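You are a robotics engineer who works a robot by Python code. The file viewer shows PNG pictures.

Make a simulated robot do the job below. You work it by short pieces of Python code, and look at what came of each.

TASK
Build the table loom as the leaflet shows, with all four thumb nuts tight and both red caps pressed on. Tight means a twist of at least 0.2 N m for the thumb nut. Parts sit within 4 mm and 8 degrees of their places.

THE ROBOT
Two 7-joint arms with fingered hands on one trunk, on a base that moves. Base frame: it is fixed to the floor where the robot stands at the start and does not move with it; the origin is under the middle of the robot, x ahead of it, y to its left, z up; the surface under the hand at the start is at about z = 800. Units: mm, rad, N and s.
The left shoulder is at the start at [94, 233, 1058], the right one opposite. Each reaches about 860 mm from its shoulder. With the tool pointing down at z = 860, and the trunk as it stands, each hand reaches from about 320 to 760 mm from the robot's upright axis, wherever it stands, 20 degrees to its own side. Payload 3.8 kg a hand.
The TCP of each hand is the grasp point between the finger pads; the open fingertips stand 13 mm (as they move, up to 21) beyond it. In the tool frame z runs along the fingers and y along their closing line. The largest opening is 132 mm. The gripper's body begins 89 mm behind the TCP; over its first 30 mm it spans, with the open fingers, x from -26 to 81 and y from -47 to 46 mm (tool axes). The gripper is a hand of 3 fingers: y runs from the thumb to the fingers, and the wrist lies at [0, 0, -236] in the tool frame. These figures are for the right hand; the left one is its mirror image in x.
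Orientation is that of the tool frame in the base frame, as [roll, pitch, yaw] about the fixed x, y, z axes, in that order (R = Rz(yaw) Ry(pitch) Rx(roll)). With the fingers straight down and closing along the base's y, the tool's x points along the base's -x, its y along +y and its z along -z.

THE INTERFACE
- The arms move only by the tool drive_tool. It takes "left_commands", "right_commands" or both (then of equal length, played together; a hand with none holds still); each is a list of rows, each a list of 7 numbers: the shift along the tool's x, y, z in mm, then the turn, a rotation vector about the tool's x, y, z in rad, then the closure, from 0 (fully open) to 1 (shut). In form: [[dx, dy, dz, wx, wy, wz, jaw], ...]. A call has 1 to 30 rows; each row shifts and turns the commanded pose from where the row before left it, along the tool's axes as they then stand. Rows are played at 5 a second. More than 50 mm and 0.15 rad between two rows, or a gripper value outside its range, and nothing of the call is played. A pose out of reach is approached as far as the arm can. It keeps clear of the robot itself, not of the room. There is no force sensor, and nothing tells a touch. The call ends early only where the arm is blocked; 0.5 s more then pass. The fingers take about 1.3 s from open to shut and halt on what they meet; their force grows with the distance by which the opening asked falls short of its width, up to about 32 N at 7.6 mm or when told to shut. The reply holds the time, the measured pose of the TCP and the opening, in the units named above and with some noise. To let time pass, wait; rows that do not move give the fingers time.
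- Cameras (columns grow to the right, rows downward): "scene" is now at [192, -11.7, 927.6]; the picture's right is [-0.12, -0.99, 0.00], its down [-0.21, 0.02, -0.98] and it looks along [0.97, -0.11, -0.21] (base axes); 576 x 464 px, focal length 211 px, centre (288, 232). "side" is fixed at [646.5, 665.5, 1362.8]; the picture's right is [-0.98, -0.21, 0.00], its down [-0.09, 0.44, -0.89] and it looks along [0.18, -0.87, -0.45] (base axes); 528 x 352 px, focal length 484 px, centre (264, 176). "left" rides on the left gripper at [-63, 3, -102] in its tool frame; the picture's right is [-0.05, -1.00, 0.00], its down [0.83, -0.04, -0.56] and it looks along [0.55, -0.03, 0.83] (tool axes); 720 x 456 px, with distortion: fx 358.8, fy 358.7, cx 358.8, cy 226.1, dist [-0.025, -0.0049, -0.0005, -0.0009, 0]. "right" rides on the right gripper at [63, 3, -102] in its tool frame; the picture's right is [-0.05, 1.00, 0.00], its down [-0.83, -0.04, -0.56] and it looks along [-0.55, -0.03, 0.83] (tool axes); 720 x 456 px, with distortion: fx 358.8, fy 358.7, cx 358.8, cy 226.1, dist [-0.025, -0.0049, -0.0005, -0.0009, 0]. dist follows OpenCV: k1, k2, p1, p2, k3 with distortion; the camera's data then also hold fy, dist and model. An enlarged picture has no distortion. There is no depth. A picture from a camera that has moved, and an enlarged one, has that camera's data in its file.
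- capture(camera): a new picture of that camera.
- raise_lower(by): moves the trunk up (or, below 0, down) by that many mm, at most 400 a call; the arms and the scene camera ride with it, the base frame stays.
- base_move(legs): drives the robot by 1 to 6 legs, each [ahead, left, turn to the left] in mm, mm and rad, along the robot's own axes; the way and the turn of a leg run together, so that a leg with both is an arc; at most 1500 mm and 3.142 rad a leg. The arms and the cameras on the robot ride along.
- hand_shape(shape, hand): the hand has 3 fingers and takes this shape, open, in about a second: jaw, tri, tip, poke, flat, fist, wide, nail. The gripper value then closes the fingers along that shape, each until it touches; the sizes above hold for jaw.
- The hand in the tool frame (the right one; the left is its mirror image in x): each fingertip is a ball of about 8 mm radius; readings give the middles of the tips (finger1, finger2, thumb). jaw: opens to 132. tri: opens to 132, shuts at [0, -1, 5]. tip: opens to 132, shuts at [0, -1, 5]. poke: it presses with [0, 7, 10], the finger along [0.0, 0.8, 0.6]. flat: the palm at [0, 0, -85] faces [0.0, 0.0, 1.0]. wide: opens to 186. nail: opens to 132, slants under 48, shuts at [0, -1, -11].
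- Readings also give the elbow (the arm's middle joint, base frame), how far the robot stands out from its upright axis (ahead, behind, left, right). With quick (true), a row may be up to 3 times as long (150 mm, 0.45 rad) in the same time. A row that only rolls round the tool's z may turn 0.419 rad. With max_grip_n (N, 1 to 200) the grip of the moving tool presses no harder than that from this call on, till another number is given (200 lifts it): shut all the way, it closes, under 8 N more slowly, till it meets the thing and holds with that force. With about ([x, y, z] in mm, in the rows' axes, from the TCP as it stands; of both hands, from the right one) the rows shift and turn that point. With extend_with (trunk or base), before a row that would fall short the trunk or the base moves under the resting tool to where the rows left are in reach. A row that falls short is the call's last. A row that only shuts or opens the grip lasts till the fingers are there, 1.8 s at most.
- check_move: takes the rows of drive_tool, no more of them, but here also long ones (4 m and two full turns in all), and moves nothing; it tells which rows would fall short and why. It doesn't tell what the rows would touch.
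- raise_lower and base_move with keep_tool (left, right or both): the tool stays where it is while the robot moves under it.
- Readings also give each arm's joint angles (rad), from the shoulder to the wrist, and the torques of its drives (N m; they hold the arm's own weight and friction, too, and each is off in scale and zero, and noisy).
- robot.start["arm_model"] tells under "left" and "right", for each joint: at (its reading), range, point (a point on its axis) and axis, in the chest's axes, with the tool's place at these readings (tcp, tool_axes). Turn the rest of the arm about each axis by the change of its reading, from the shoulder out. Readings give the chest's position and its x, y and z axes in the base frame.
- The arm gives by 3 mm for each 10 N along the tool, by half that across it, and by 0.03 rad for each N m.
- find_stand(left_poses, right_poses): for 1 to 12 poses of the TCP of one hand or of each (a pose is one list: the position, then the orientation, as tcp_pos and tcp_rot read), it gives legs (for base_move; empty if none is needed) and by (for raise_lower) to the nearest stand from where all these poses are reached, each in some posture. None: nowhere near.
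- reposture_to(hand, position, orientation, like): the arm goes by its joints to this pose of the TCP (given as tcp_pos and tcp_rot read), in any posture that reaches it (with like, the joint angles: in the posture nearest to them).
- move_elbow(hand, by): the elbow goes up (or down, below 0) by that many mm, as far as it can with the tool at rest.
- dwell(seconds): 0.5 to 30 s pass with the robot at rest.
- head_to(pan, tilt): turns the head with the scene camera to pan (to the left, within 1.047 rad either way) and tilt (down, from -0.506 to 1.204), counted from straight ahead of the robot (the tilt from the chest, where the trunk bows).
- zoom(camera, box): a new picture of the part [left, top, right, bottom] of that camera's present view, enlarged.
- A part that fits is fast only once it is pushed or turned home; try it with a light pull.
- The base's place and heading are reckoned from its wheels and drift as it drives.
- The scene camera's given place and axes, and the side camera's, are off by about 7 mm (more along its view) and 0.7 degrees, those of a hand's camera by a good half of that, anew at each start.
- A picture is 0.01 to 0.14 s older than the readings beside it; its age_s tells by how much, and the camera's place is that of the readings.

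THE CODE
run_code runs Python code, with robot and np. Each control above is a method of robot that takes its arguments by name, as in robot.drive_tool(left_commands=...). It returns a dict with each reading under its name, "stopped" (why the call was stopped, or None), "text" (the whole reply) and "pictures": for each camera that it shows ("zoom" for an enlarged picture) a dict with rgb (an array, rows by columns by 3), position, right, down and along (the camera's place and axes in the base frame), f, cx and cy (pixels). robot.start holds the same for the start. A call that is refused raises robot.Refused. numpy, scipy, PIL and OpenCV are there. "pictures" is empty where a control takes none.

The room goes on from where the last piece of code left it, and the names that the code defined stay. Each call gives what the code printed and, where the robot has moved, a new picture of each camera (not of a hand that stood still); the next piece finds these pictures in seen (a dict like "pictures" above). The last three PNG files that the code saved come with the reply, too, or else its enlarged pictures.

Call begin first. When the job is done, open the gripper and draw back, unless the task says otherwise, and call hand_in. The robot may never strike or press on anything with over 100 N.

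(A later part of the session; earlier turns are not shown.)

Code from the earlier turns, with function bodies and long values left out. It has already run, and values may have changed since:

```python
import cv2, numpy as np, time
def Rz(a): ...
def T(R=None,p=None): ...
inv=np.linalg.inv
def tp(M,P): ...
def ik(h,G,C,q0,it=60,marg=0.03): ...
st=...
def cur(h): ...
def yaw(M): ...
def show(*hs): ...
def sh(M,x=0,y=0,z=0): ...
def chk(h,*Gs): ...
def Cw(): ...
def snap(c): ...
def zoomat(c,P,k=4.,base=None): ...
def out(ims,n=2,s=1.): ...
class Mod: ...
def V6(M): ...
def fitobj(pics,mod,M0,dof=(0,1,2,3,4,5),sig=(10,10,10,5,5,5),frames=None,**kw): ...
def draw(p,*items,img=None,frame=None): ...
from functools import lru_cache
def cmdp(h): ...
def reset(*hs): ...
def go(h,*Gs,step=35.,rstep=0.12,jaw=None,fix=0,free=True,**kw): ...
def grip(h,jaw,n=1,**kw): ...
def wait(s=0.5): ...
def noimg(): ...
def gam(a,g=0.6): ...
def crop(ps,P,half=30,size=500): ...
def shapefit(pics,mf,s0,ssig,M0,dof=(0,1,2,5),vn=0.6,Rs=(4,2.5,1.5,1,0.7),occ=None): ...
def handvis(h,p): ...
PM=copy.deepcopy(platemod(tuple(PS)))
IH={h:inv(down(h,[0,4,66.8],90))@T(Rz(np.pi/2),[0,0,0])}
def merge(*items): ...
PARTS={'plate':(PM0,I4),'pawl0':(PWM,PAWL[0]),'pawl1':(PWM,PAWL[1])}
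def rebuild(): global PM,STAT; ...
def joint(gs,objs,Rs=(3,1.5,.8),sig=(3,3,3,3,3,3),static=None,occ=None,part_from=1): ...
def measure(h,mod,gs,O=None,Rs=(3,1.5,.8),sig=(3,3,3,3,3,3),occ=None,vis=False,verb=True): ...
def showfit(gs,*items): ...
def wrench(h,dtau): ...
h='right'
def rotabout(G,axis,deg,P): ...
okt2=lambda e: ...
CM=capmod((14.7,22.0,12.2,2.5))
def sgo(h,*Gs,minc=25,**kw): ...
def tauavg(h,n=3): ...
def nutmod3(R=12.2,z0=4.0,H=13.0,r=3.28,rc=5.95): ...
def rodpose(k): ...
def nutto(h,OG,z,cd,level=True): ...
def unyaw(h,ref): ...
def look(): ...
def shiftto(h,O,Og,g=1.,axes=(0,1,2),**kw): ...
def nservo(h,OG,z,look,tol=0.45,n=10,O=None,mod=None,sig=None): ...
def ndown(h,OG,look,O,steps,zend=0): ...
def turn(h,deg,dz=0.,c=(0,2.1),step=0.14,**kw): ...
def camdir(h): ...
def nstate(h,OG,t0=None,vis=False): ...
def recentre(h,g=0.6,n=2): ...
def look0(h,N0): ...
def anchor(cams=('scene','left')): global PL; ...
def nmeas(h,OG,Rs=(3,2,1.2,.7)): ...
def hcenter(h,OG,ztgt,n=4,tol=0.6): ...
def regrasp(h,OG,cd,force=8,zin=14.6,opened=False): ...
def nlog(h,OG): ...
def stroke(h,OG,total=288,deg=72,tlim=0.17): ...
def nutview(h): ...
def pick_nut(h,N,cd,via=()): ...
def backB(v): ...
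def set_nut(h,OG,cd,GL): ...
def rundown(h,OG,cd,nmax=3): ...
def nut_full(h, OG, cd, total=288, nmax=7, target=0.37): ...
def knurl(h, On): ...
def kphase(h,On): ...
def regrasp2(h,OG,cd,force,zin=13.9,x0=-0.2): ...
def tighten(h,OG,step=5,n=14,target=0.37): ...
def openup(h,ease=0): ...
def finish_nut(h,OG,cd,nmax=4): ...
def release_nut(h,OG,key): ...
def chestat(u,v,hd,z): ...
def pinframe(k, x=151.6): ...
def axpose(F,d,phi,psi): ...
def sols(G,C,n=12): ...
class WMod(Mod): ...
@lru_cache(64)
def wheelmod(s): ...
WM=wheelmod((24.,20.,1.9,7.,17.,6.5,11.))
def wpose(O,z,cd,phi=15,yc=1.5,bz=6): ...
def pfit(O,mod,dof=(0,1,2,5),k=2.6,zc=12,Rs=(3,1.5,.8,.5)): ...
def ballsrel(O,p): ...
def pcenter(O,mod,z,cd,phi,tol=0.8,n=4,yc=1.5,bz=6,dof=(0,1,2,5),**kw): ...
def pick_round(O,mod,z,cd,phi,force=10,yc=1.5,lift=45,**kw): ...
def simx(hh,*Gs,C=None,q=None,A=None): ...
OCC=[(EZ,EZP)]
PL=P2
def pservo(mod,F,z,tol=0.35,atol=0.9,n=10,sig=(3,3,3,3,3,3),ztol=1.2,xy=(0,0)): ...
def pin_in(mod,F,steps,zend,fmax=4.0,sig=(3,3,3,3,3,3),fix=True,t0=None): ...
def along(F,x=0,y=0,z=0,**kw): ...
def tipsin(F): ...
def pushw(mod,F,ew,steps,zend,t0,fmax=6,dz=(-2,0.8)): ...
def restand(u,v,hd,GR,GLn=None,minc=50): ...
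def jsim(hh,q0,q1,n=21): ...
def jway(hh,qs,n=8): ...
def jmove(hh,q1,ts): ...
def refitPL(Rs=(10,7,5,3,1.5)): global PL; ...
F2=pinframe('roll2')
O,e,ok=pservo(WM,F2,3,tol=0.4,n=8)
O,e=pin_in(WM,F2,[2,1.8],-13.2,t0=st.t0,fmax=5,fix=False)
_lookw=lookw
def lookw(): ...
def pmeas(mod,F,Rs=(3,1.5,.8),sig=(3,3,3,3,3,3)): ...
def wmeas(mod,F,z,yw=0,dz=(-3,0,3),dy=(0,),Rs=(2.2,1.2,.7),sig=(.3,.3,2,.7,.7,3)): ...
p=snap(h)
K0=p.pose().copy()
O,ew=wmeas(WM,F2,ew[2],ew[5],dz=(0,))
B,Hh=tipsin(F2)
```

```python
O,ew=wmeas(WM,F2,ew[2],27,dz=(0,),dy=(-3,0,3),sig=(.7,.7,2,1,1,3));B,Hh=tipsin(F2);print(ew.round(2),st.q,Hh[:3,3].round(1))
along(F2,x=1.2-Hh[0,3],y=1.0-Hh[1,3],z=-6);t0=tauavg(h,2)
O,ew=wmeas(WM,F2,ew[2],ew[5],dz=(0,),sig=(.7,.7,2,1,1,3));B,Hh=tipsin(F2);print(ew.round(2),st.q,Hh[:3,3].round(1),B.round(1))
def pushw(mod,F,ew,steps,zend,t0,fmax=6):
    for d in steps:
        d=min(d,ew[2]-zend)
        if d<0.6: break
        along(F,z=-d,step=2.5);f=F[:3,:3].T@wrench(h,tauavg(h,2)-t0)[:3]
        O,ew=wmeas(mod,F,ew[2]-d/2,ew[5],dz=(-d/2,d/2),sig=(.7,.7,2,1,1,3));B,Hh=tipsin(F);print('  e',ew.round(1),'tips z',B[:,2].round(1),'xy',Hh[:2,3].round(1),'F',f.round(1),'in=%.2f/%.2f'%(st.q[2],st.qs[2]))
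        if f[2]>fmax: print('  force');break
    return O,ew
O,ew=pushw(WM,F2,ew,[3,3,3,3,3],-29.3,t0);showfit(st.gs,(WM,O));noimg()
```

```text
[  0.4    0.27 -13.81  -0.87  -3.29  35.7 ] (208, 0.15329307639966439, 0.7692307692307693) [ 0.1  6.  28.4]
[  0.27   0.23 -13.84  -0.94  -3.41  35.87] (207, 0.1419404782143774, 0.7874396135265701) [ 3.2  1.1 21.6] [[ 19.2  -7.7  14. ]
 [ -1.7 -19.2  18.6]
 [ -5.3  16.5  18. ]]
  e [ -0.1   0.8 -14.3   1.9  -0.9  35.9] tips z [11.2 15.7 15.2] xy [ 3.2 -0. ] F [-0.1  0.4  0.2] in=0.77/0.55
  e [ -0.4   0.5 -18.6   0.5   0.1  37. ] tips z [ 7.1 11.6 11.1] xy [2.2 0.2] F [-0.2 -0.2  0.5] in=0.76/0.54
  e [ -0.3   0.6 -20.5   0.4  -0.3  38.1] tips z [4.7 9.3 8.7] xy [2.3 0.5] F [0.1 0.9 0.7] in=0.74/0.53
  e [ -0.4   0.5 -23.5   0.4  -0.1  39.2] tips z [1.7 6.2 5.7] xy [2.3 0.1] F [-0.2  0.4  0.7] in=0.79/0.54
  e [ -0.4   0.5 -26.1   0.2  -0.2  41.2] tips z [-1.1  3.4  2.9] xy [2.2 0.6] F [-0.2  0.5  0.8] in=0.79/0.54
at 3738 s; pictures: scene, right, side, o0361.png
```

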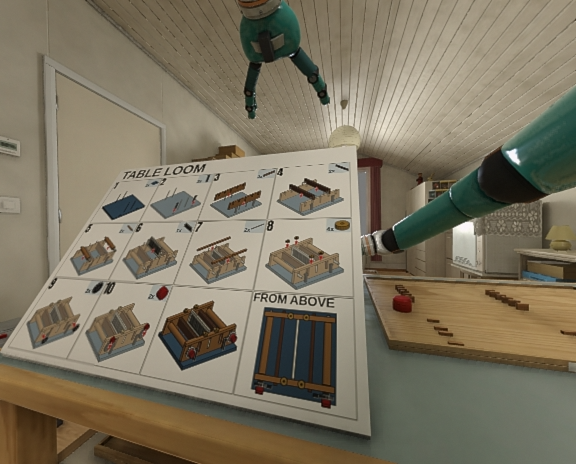

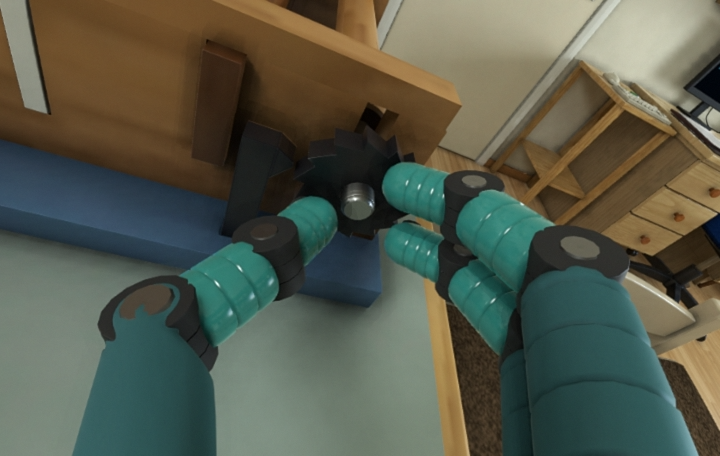

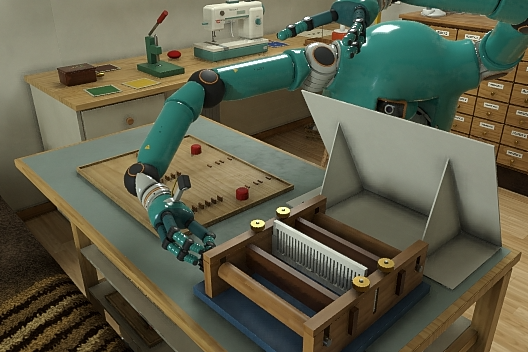

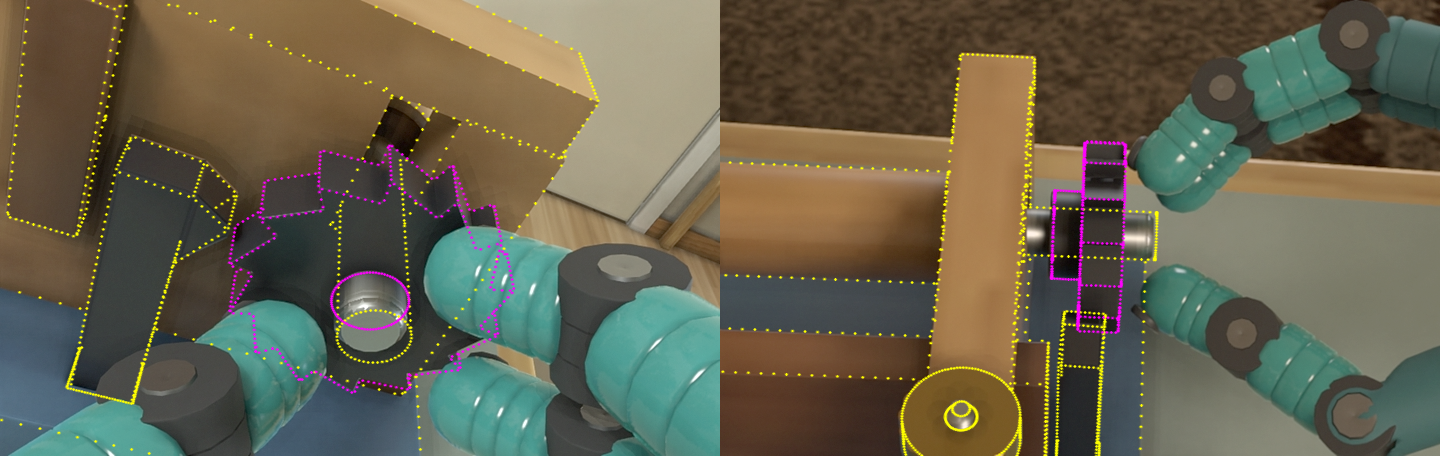

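```python
def spin(F,deg,dz=0):
    G=rotabout(cmdp(h),F[:3,2],deg,F[:3,3]);return go(h,sh(G,*(F[:3,2]*dz)),free=False,step=2.5,rstep=0.04)
for i in range(6):
    need=51.43-ew[5];a=float(np.clip(need,-4,4)) if abs(need)>1.5 else 0
    spin(F2,a,-1.3);f=F2[:3,:3].T@wrench(h,tauavg(h,2)-t0)[:3]
    O,ew=wmeas(WM,F2,ew[2]-0.7,ew[5]+a*0.7,dz=(0,),dy=(-2,2),sig=(.7,.7,2,1,1,3));B,Hh=tipsin(F2);print('  e',ew.round(1),'tips z',B[:,2].round(1),'xy',Hh[:2,3].round(1),'F',f.round(1),'in=%.2f/%.2f'%(st.q[2],st.qs[2]))
    if f[2]>4.5: break
print((inv(PL)@O)[:3,3].round(2));showfit(st.gs,(WM,O));noimg()
```

```text
e [ -0.4   0.5 -26.8   0.1  -0.   41.4] tips z [-1.7  2.8  2.2] xy [2.2 1.2] F [-0.5 -0.1  0.7] in=0.84/0.54
  e [ -0.5   0.4 -28.8   0.2  -0.1  42.9] tips z [-3.4  1.1  0.6] xy [2.8 0.4] F [-0.8 -0.9  0.6] in=0.85/0.55
  e [ -0.5   0.4 -30.1  -0.3  -0.7  43.5] tips z [-4.4  0.  -0.4] xy [2.3 1.3] F [-1.5 -2.2  0.2] in=0.86/0.54
  e [ -0.3   0.3 -31.6   0.4   1.5  45.7] tips z [-6.5 -2.5 -3. ] xy [2.2 1.8] F [-1.4 -1.7  1.2] in=0.69/0.55
  e [ -0.2   0.2 -31.8   0.1   0.8  49.2] tips z [-6.9 -2.3 -2.7] xy [2.7 2.4] F [-1.8 -2.8  0. ] in=0.78/0.55
  e [ -0.3   0.2 -31.9   0.1   0.7  48.2] tips z [-8.2 -3.6 -4.1] xy [3.7 1.6] F [-1.1 -4.4  2.3] in=0.73/0.54
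[119.87 118.19  46.21]
at 3761 s; pictures: scene, right, side, o0363.png
```

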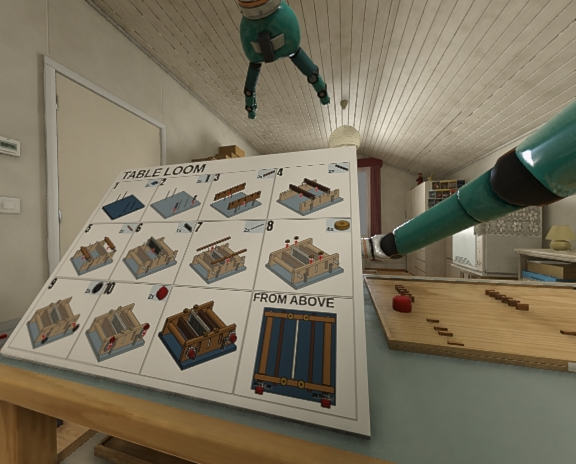

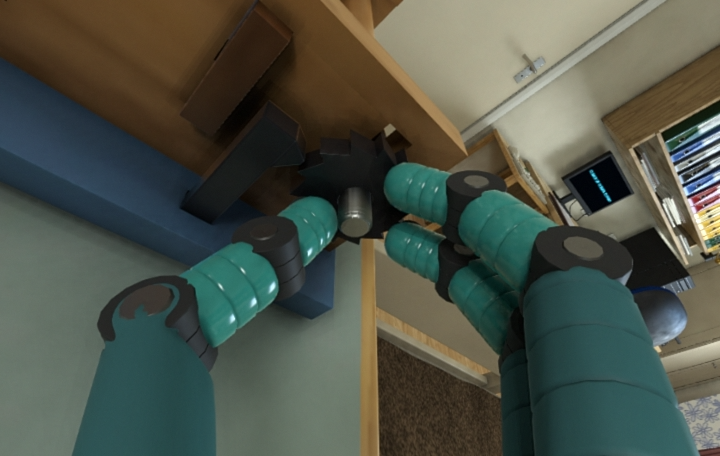

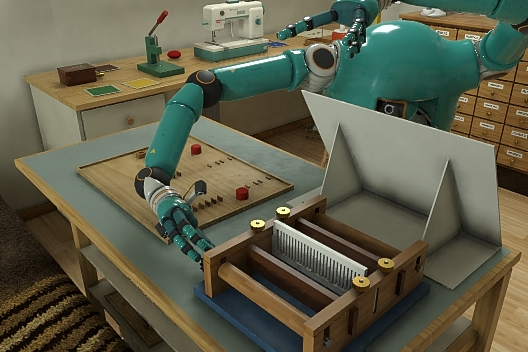

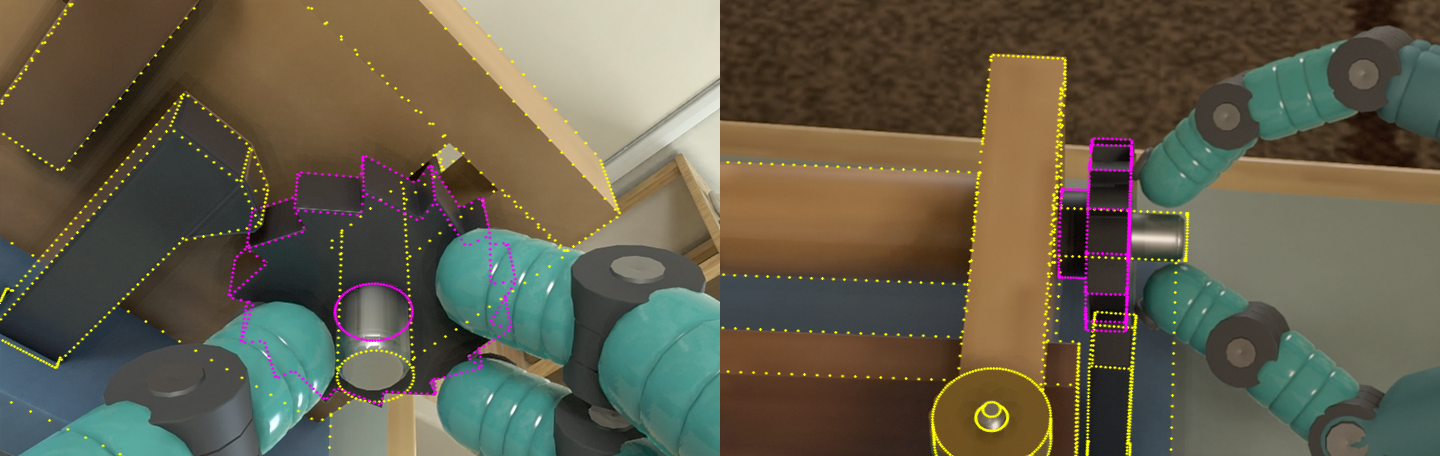

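```python
along(F2,z=32);spin(F2,-20);wait()
O,ew=wmeas(WM,F2,ew[2],ew[5],dz=(0,),dy=(-3,0,3),sig=(.7,.7,2,1,1,3));print(ew.round(2),(inv(PL)@O)[:3,3].round(2),st.q)
def refit_part(key,gs,sig=(2,1,1,.3,.3,.3),Rs=(2.2,1.2,.7),extra=()):
    mod,Op=PARTS[key];stat=merge(*[v for k,v in PARTS.items() if k!=key])
    r=joint(gs,[(mod,PL@Op,sig)]+list(extra),Rs=Rs,occ=OCC,static=(stat,PL),part_from=0);print(key,V6(inv(PL)@r[0]).round(2),'was',V6(Op).round(2),st.q,st.qs)
    return r
r=refit_part('roll2',st.gs,sig=(2,1,1,.01,.3,.3),extra=[(WM,O,(.7,.7,1,1,1,2))]);PARTS['roll2']=(PARTS['roll2'][0],inv(PL)@r[0]);PARTS['wheel2']=(WM,inv(PL)@r[1]);rebuild()
F2=pinframe('roll2');print(V6(inv(F2)@r[1]).round(2),V6(inv(pinframe('roll1'))@PL@PARTS['wheel1'][1]).round(2));showfit(st.gs);noimg()
```

```text
[ -0.48   0.5  -31.44  -0.32  -0.13  47.48] [120.35 117.93  45.99] (207, 0.1156030876926103, 0.8743961352657005)
roll2 [ -0.19 118.52  45.89   0.    -0.13   0.04] was [  0.19 117.7   46.35   0.    -0.05   0.35] (526, 0.1581439917900477, 0.7414448669201521) (1680, 0.27931903484988985, 0.5190476190476191)
[ -0.21   0.67 -31.17  -0.14  -0.57  47.14] [  0.04  -0.11 -30.04   1.05  -0.08   1.83]
at 3766 s; pictures: scene, right, side, o0365.png
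```

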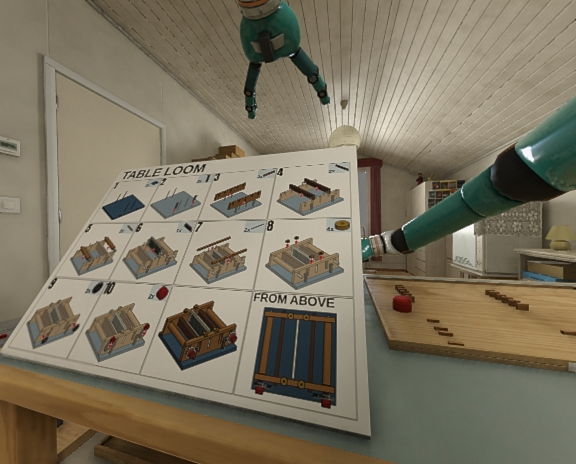

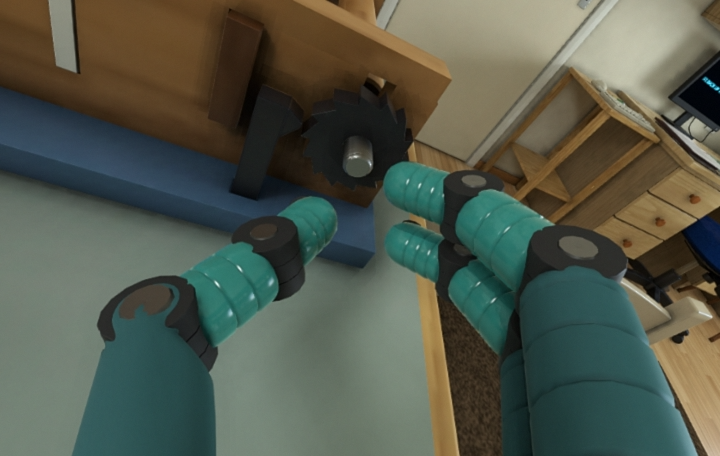

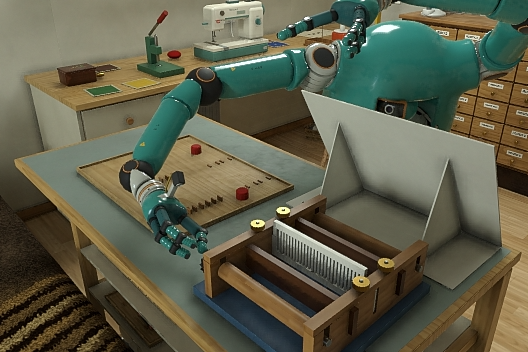

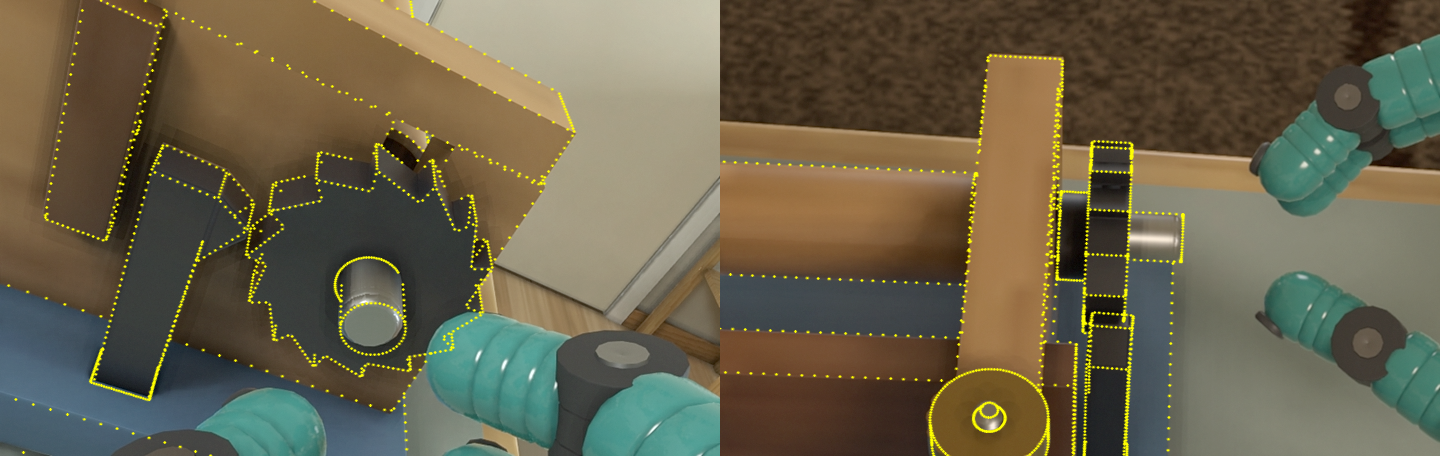

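```python
print({k:(len(v)) for k,v in CM.__dict__.items()},CM.cyls,CM.circs)
CA=T(np.eye(3),[523,277,808.4])
up=sh(axpose(F2,130,14,25.7),z=90,y=-50);o=simx(h,up);qa=o[-1][2]
for cd in (150,180):
    Gc=wpose(CA,110,cd,bz=4.8);r=ik('right',Gc,Cw(),np.array([1.6,2.2,-1.3,1.9,-1.4,1.0,1.2]));print(cd,r[0].round(2),round(r[1],2));print(jsim(h,qa,r[0],7).round(0))
    simx(h,wpose(CA,14,cd,bz=4.8),q=r[0],A=Gc)
noimg()
```

```text
{'segs': 0, 'cyls': 1, 'circs': 3, 'boxes': 0, 'ocyl': 1} [(array([0., 0., 0.]), array([ 0. ,  0. , 19.5]), 14.7, 8)] [(array([ 0. ,  0. , 19.5]), array([0., 0., 1.]), 14.7, 36), (array([0., 0., 0.]), array([0., 0., 1.]), 14.7, 36), (array([ 0.,  0., 22.]), array([0., 0., 1.]), 12.2, 30)]
   err 0.0 clr 161 [ 1.21  1.98 -1.34  1.34  0.59  1.    2.24] elb [ 779.  207. 1134.] low 944
150 [ 1.67  2.35 -1.16  2.25 -1.2   1.16  1.75] 0.0
[[452. 479. 958. 172. 906. 229.]
 [434. 405. 952. 172. 896. 184.]
 [436. 341. 943. 128. 883. 169.]
 [454. 294. 930. 102. 872. 161.]
 [479. 270. 919.  91. 866. 157.]
 [504. 266. 914.  79. 871. 135.]
 [525. 278. 923.  84. 893. 124.]]
   err 0.0 clr 83 [ 1.55  2.26 -1.37  2.31 -1.44  0.87  1.85] elb [ 829.  145. 1179.] low 971
180 [ 1.7   2.31 -1.21  2.14 -1.06  1.21  1.11] 0.0
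[[452. 479. 958. 172. 906. 229.]
 [435. 411. 956. 172. 896. 188.]
 [436. 351. 949. 138. 885. 170.]
 [451. 305. 938. 119. 876. 155.]
 [474. 278. 927.  88. 872. 169.]
 [500. 270. 921.  82. 877. 146.]
 [524. 278. 923.  99. 893. 133.]]
   err 0.0 clr 106 [ 1.6   2.24 -1.43  2.2  -1.22  0.91  1.12] elb [ 828.  149. 1172.] low 972
at 3766 s; pictures: none, as the robot has not moved
```

```python
sgo(h,up,jaw=0.68);Gc=wpose(CA,135,180,bz=4.8);qc=ik('right',Gc,Cw(),np.array([1.7,2.3,-1.2,2.1,-1.06,1.2,1.1]))[0]
Ws=jway(h,[qc],8);print(chk(h,*Ws));sgo(h,*Ws);sgo(h,wpose(CA,60,180,bz=4.8));wait();show()
CA2,p=pfit(CA,CM,dof=(0,1),Rs=(7,5,3,1.5,.8),k=3);print(CA2[:3,3],st.q);out([gam(p.rgb,.8),draw(p,(CM,CA2))],2);noimg()
```

```text
every row is in reach
robot [ 528. -294.] 139.6 chest z 1046.2 out [603.0, 280.0, 300.0, 585.0] t 3774.5
left [ 317.4  276.  1201.4] x [ 0.013 -0.334 -0.942] z [-0.035  0.942 -0.334] w 131.8 q [ 2.61  0.42 -1.28  1.4   1.08 -0.9   2.66] elb [ 146. -181. 1224.]
right [523.4 280.5 873.4] x [ 0.965  0.002 -0.261] z [-0.261 -0.001 -0.965] w 41.4 q [ 1.36  2.33 -1.12  2.16 -1.01  0.95  1.01] elb [ 822.  129. 1206.]
[523.524 279.566 808.4  ] (99, 0.1663860439900068, 0.7676767676767676)
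at 3775 s; pictures: scene, right, side, o0368.png
```

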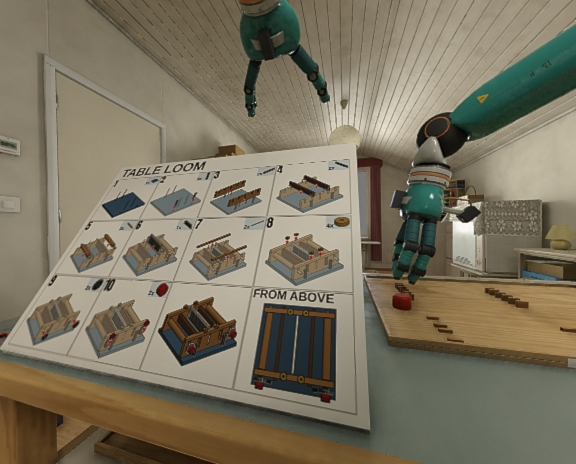

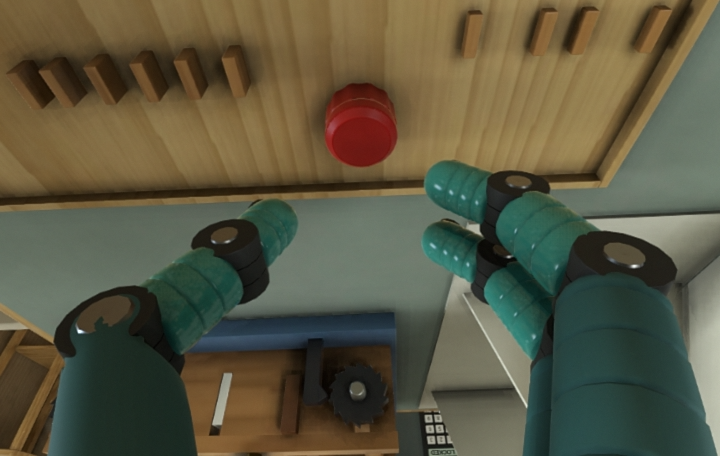

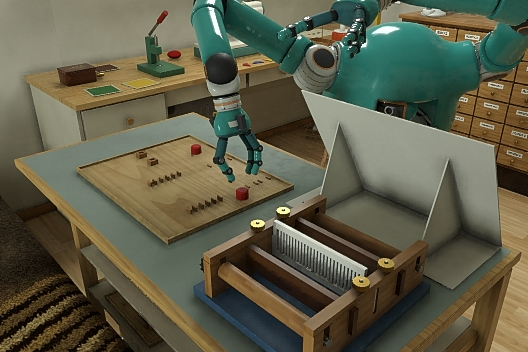

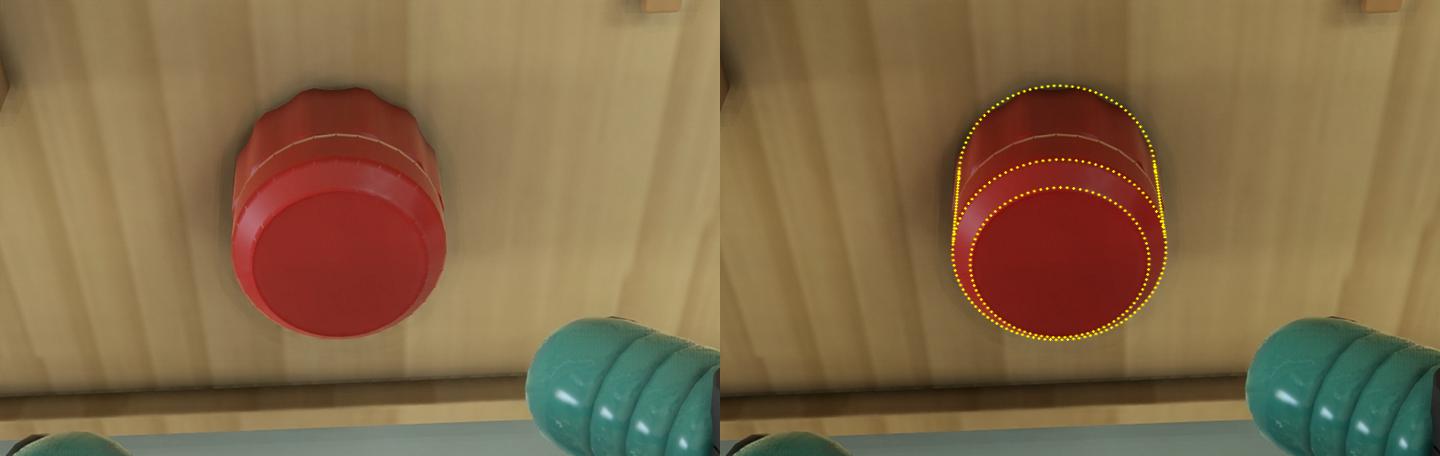

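```python
CA=CA2;pc1=zoomat(h,tp(CA,[0,0,11]),5);pc2=zoomat('scene',tp(CA,[0,0,11]),6);pc3=zoomat('side',tp(CA,[0,0,11]),6)
out([gam(pc1.rgb,.7),crop([pc2],tp(CA,[0,0,11]),25,456)[0] if False else cv2.resize(gam(pc2.rgb,.7)[132:332,163:413],None,fx=2.3,fy=2.3,interpolation=cv2.INTER_CUBIC),gam(pc3.rgb,.7)],2);noimg()
```

```text
at 3775 s; pictures: o0370.png
```

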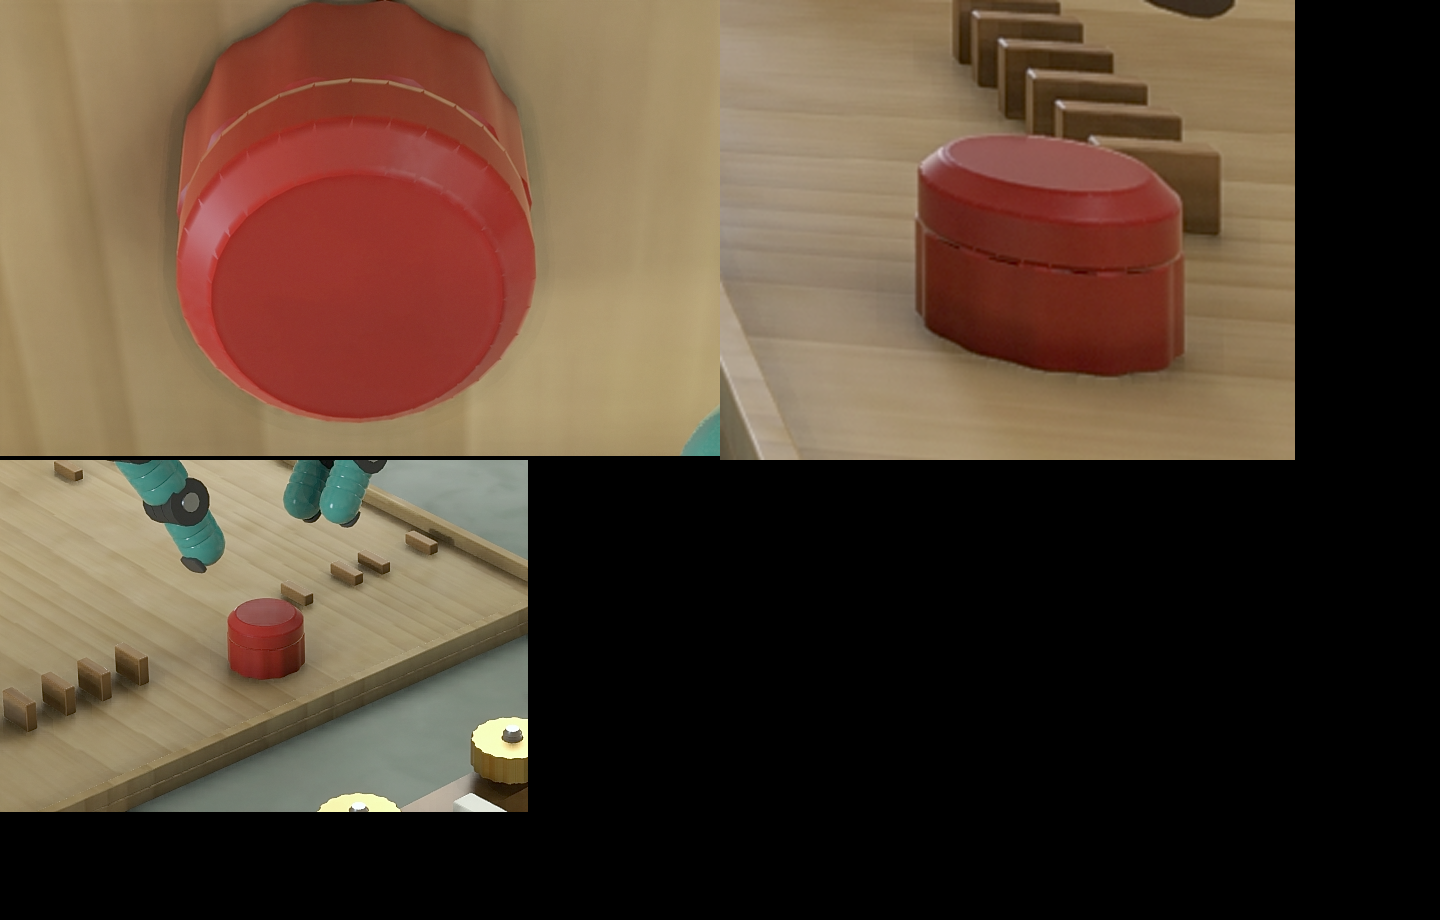

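```python
@lru_cache(64)
def capmod(s):
    R,z1,z2,H,rt,Rs_=s;m=Mod();m.cyl([0,0,z1],[0,0,z2],R,4);m.cyl([0,0,0],[0,0,z1],Rs_,3)
    m.circ([0,0,z1],[0,0,1],R,36);m.circ([0,0,z2],[0,0,1],R,44);m.circ([0,0,H],[0,0,1],rt,36);m.circ([0,0,0],[0,0,1],Rs_,36)
    m.ocyl.append((np.array([0,0,z2]),np.array([0,0,H]),rt));m.ocyl.append((np.array([0,0,z2]),np.array([0,0,(z2+H)/2]),(R+rt)/2))
    return m
s0=(14.7,13.2,19,22,12,14.4);pc1=zoomat(h,tp(CA,[0,0,11]),4)
s,CA2,ims=shapefit([pc1,pc2,pc3],capmod,s0,[.3,1,1,.01,1,.5],CA,dof=(0,1,2),vn=2.5,Rs=(4,2.5,1.5,1,.6,.4));print(s.round(2),V6(CA2).round(1));out(ims,2);noimg()
```

```text
fit n=364 med=0.102 in=0.88
[14.74 13.44 19.09 22.   11.85 14.95] [525.3 278.4 808.1   0.    0.    0. ]
at 3775 s; pictures: o0372.png
```

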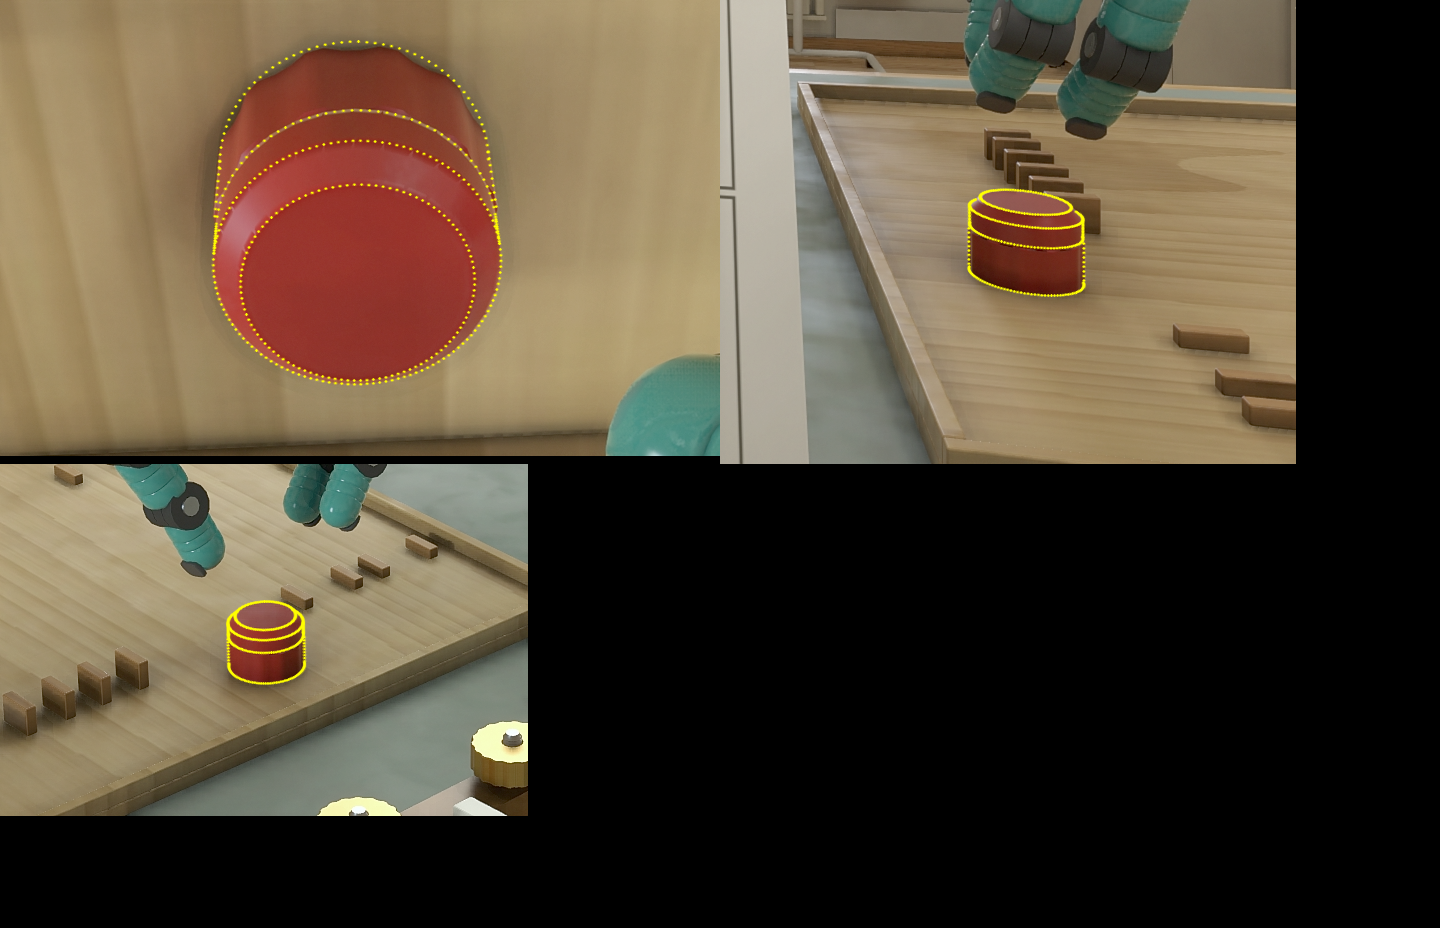

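```python
CM=capmod((14.75,13.4,19.1,22.,11.85,14.7));csig=(3,3,3,3,3,.01)
def pick_cap(O,cd,phi=15,z=13.5,force=12):
    kw=dict(dof=(0,1),k=3.2,zc=11,bz=4.8,yc=2.2)
    O,p=pcenter(O,CM,36,cd,phi,n=3,tol=1.0,**kw);t0=tauavg(h,2)
    O,p=pcenter(O,CM,z+9,cd,phi,n=2,**kw);O,p=pcenter(O,CM,z+2.5,cd,phi,n=2,**kw);O,p=pcenter(O,CM,z,cd,phi,tol=0.65,n=6,**kw)
    w_=wrench(h,tauavg(h,2)-t0);print('force',np.round(w_[:3],1),ballsrel(O,p).round(1))
    if w_[2]>4: raise Exception('touching')
    grip(h,1.0,max_grip_n=force);wait()
    O2,p0=pfit(O,CM,dof=(0,1),k=3.2,zc=11);print('moved',V6(inv(O)@O2).round(1),st.q,ballsrel(O2,p0).round(1));IH[h]=inv(handvis(h,p0))@O2
    go(h,sh(cmdp(h),z=10),free=False,step=4);go(h,sh(cmdp(h),z=45),free=False,step=10);wait()
    O3=cur(h)@IH[h];p1_=zoomat(h,tp(O3,[0,0,11]),3.2);H=handvis(h,p1_);O3=fitobj([p1_],CM,H@IH[h],Rs=(3,1.5,.8,.5),sig=csig,verb=False);I2=inv(H)@O3
    print('in hand',V6(inv(IH[h])@I2).round(1),I2[:3,3].round(1),I2[:3,2].round(3),st.q);IH[h]=I2
    return [draw(p0,(CM,O2)),draw(p1_,(CM,O3)),zoomat('scene',tp(O3,[0,0,12]),6).rgb]
ims=pick_cap(CA,180);out(ims,2);noimg()
```

```text
off [  2.56   1.16 -24.04] part z 808.4 n=128 med=0.13 in=0.78
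  off [-0.12  0.64 -1.36] part z 808.4 n=128 med=0.16 in=0.79
  off [-1.04  0.36 -0.27] part z 808.4 n=128 med=0.15 in=0.79
  off [ -1.     0.37 -13.77] part z 808.4 n=128 med=0.15 in=0.81
  off [0.45 0.06 0.83] part z 808.4 n=122 med=0.11 in=0.81
  off [ 0.35  0.   -5.77] part z 808.4 n=122 med=0.12 in=0.81
  off [1.48 0.95 0.87] part z 808.4 n=120 med=0.17 in=0.82
  off [ 1.48  0.91 -1.73] part z 808.4 n=121 med=0.17 in=0.83
  off [ 0.44 -0.33 -0.15] part z 808.4 n=120 med=0.12 in=0.86
force [-1.3  1.3 -0.8] [[ 11.  -26.6   9.5]
 [-12.6 -27.2  16. ]
 [  0.   31.7  14.6]]
moved [-0.2  2.1  0.   0.   0.   0. ] (97, 0.10051182657260958, 0.9072164948453608) [[ 11.3 -16.8  10. ]
 [-11.3 -17.8  16.3]
 [ -0.2  21.5  14.5]]
in hand [-0.7  0.2  0.   1.2  1.7  0. ] [ 3.1  0.1 18. ] [-0.231  0.022 -0.973] (97, 0.08038793428312466, 0.9072164948453608)
at 3794 s; pictures: scene, right, side, o0374.png
```

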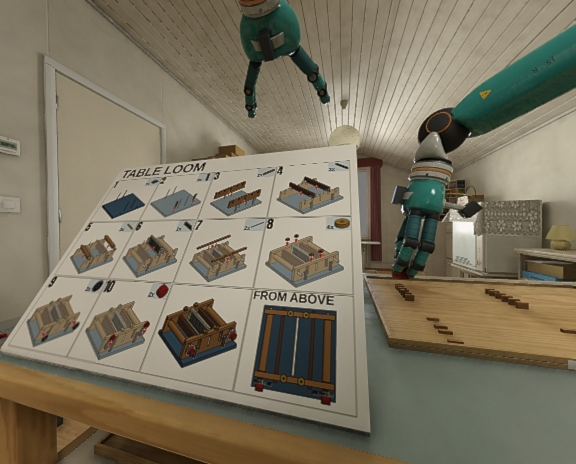

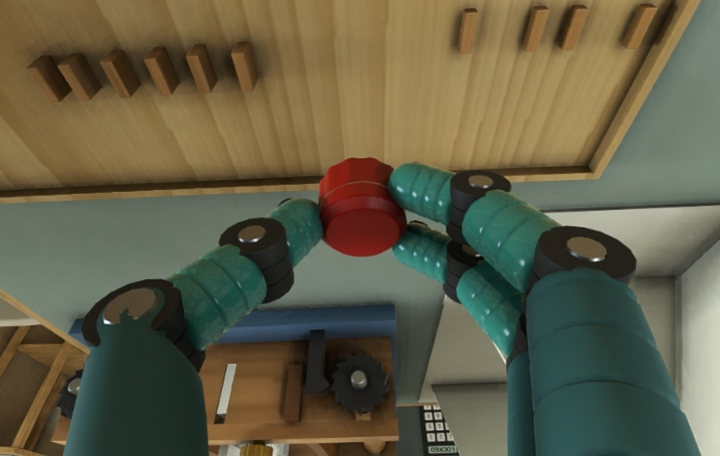

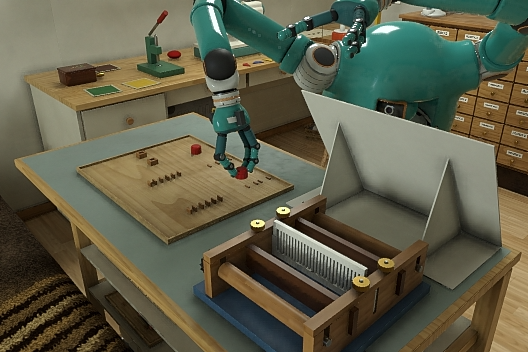

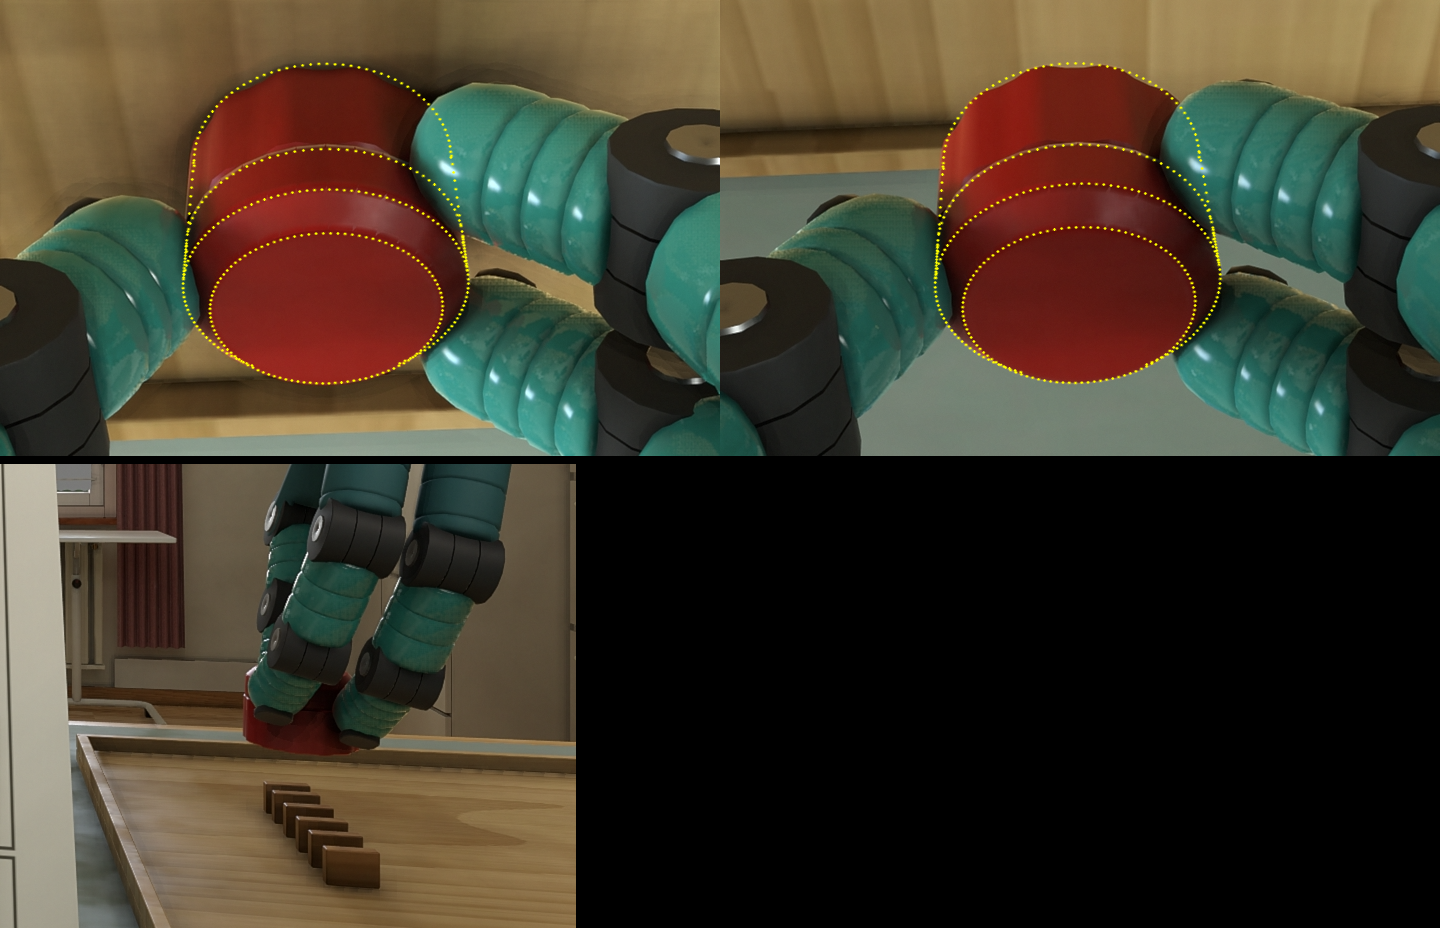

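```python
sgo(h,sh(cmdp(h),z=70));up=sh(axpose(F2,130,13.5,25.7),z=90,y=-50);qa=ik('right',up,Cw(),np.array([1.3,2.0,-1.4,1.34,0.55,1.0,2.25]))[0]
Ws=jway(h,[qa],8);print(chk(h,*Ws),jsim(h,st.r[h+'_joint angles'],qa).min(0).round(0));sgo(h,*Ws);wait()
O3=cur(h)@IH[h];pa=zoomat('side',tp(O3,[0,0,5]),6);pb=zoomat('left',tp(O3,[0,0,5]),6)
sgo(h,sh(axpose(F2,85,13.5,25.7),z=20),axpose(F2,60,13.5,25.7));wait()
O3=cur(h)@IH[h];pc=zoomat('side',tp(O3,[0,0,5]),6)
O,e=pmeas(CM,F2,Rs=(5,3,2,1.2,.7),sig=csig);print(e.round(2),st.q,st.qs,IH[h][:3,3].round(2),IH[h][:3,2].round(3),st.sd[:5])
out([gam(pa.rgb,.6),gam(pb.rgb,.6),gam(pc.rgb,.6)],2);showfit(st.gs,(CM,O));show();noimg()
```

```text
every row is in reach [438. 277. 951.  74. 895. 131.]
[-3.53  2.72 37.14  0.25  2.47 25.54] (166, 0.1574191098212527, 0.8313253012048193) (2042, 0.2525442050333324, 0.564152791380999) [ 2.32  0.26 18.69] [-0.2    0.023 -0.979] [0.207 0.155 0.081 0.373 0.339]
robot [ 528. -294.] 139.6 chest z 1047.1 out [672.0, 280.0, 300.0, 725.0] t 3803.9
left [ 317.4  276.  1201.4] x [ 0.013 -0.334 -0.942] z [-0.035  0.942 -0.334] w 131.8 q [ 2.61  0.42 -1.29  1.4   1.08 -0.89  2.66] elb [ 147. -182. 1227.]
right [379.7 525.7 862. ] x [-0.223 -0.427  0.876] z [-0.974  0.07  -0.214] w 23.0 q [ 1.34  1.58 -1.46  0.94  0.54  1.02  2.24] elb [ 700.  254. 1040.]
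at 3804 s; pictures: scene, right, side, o0376.png, o0377.png
```

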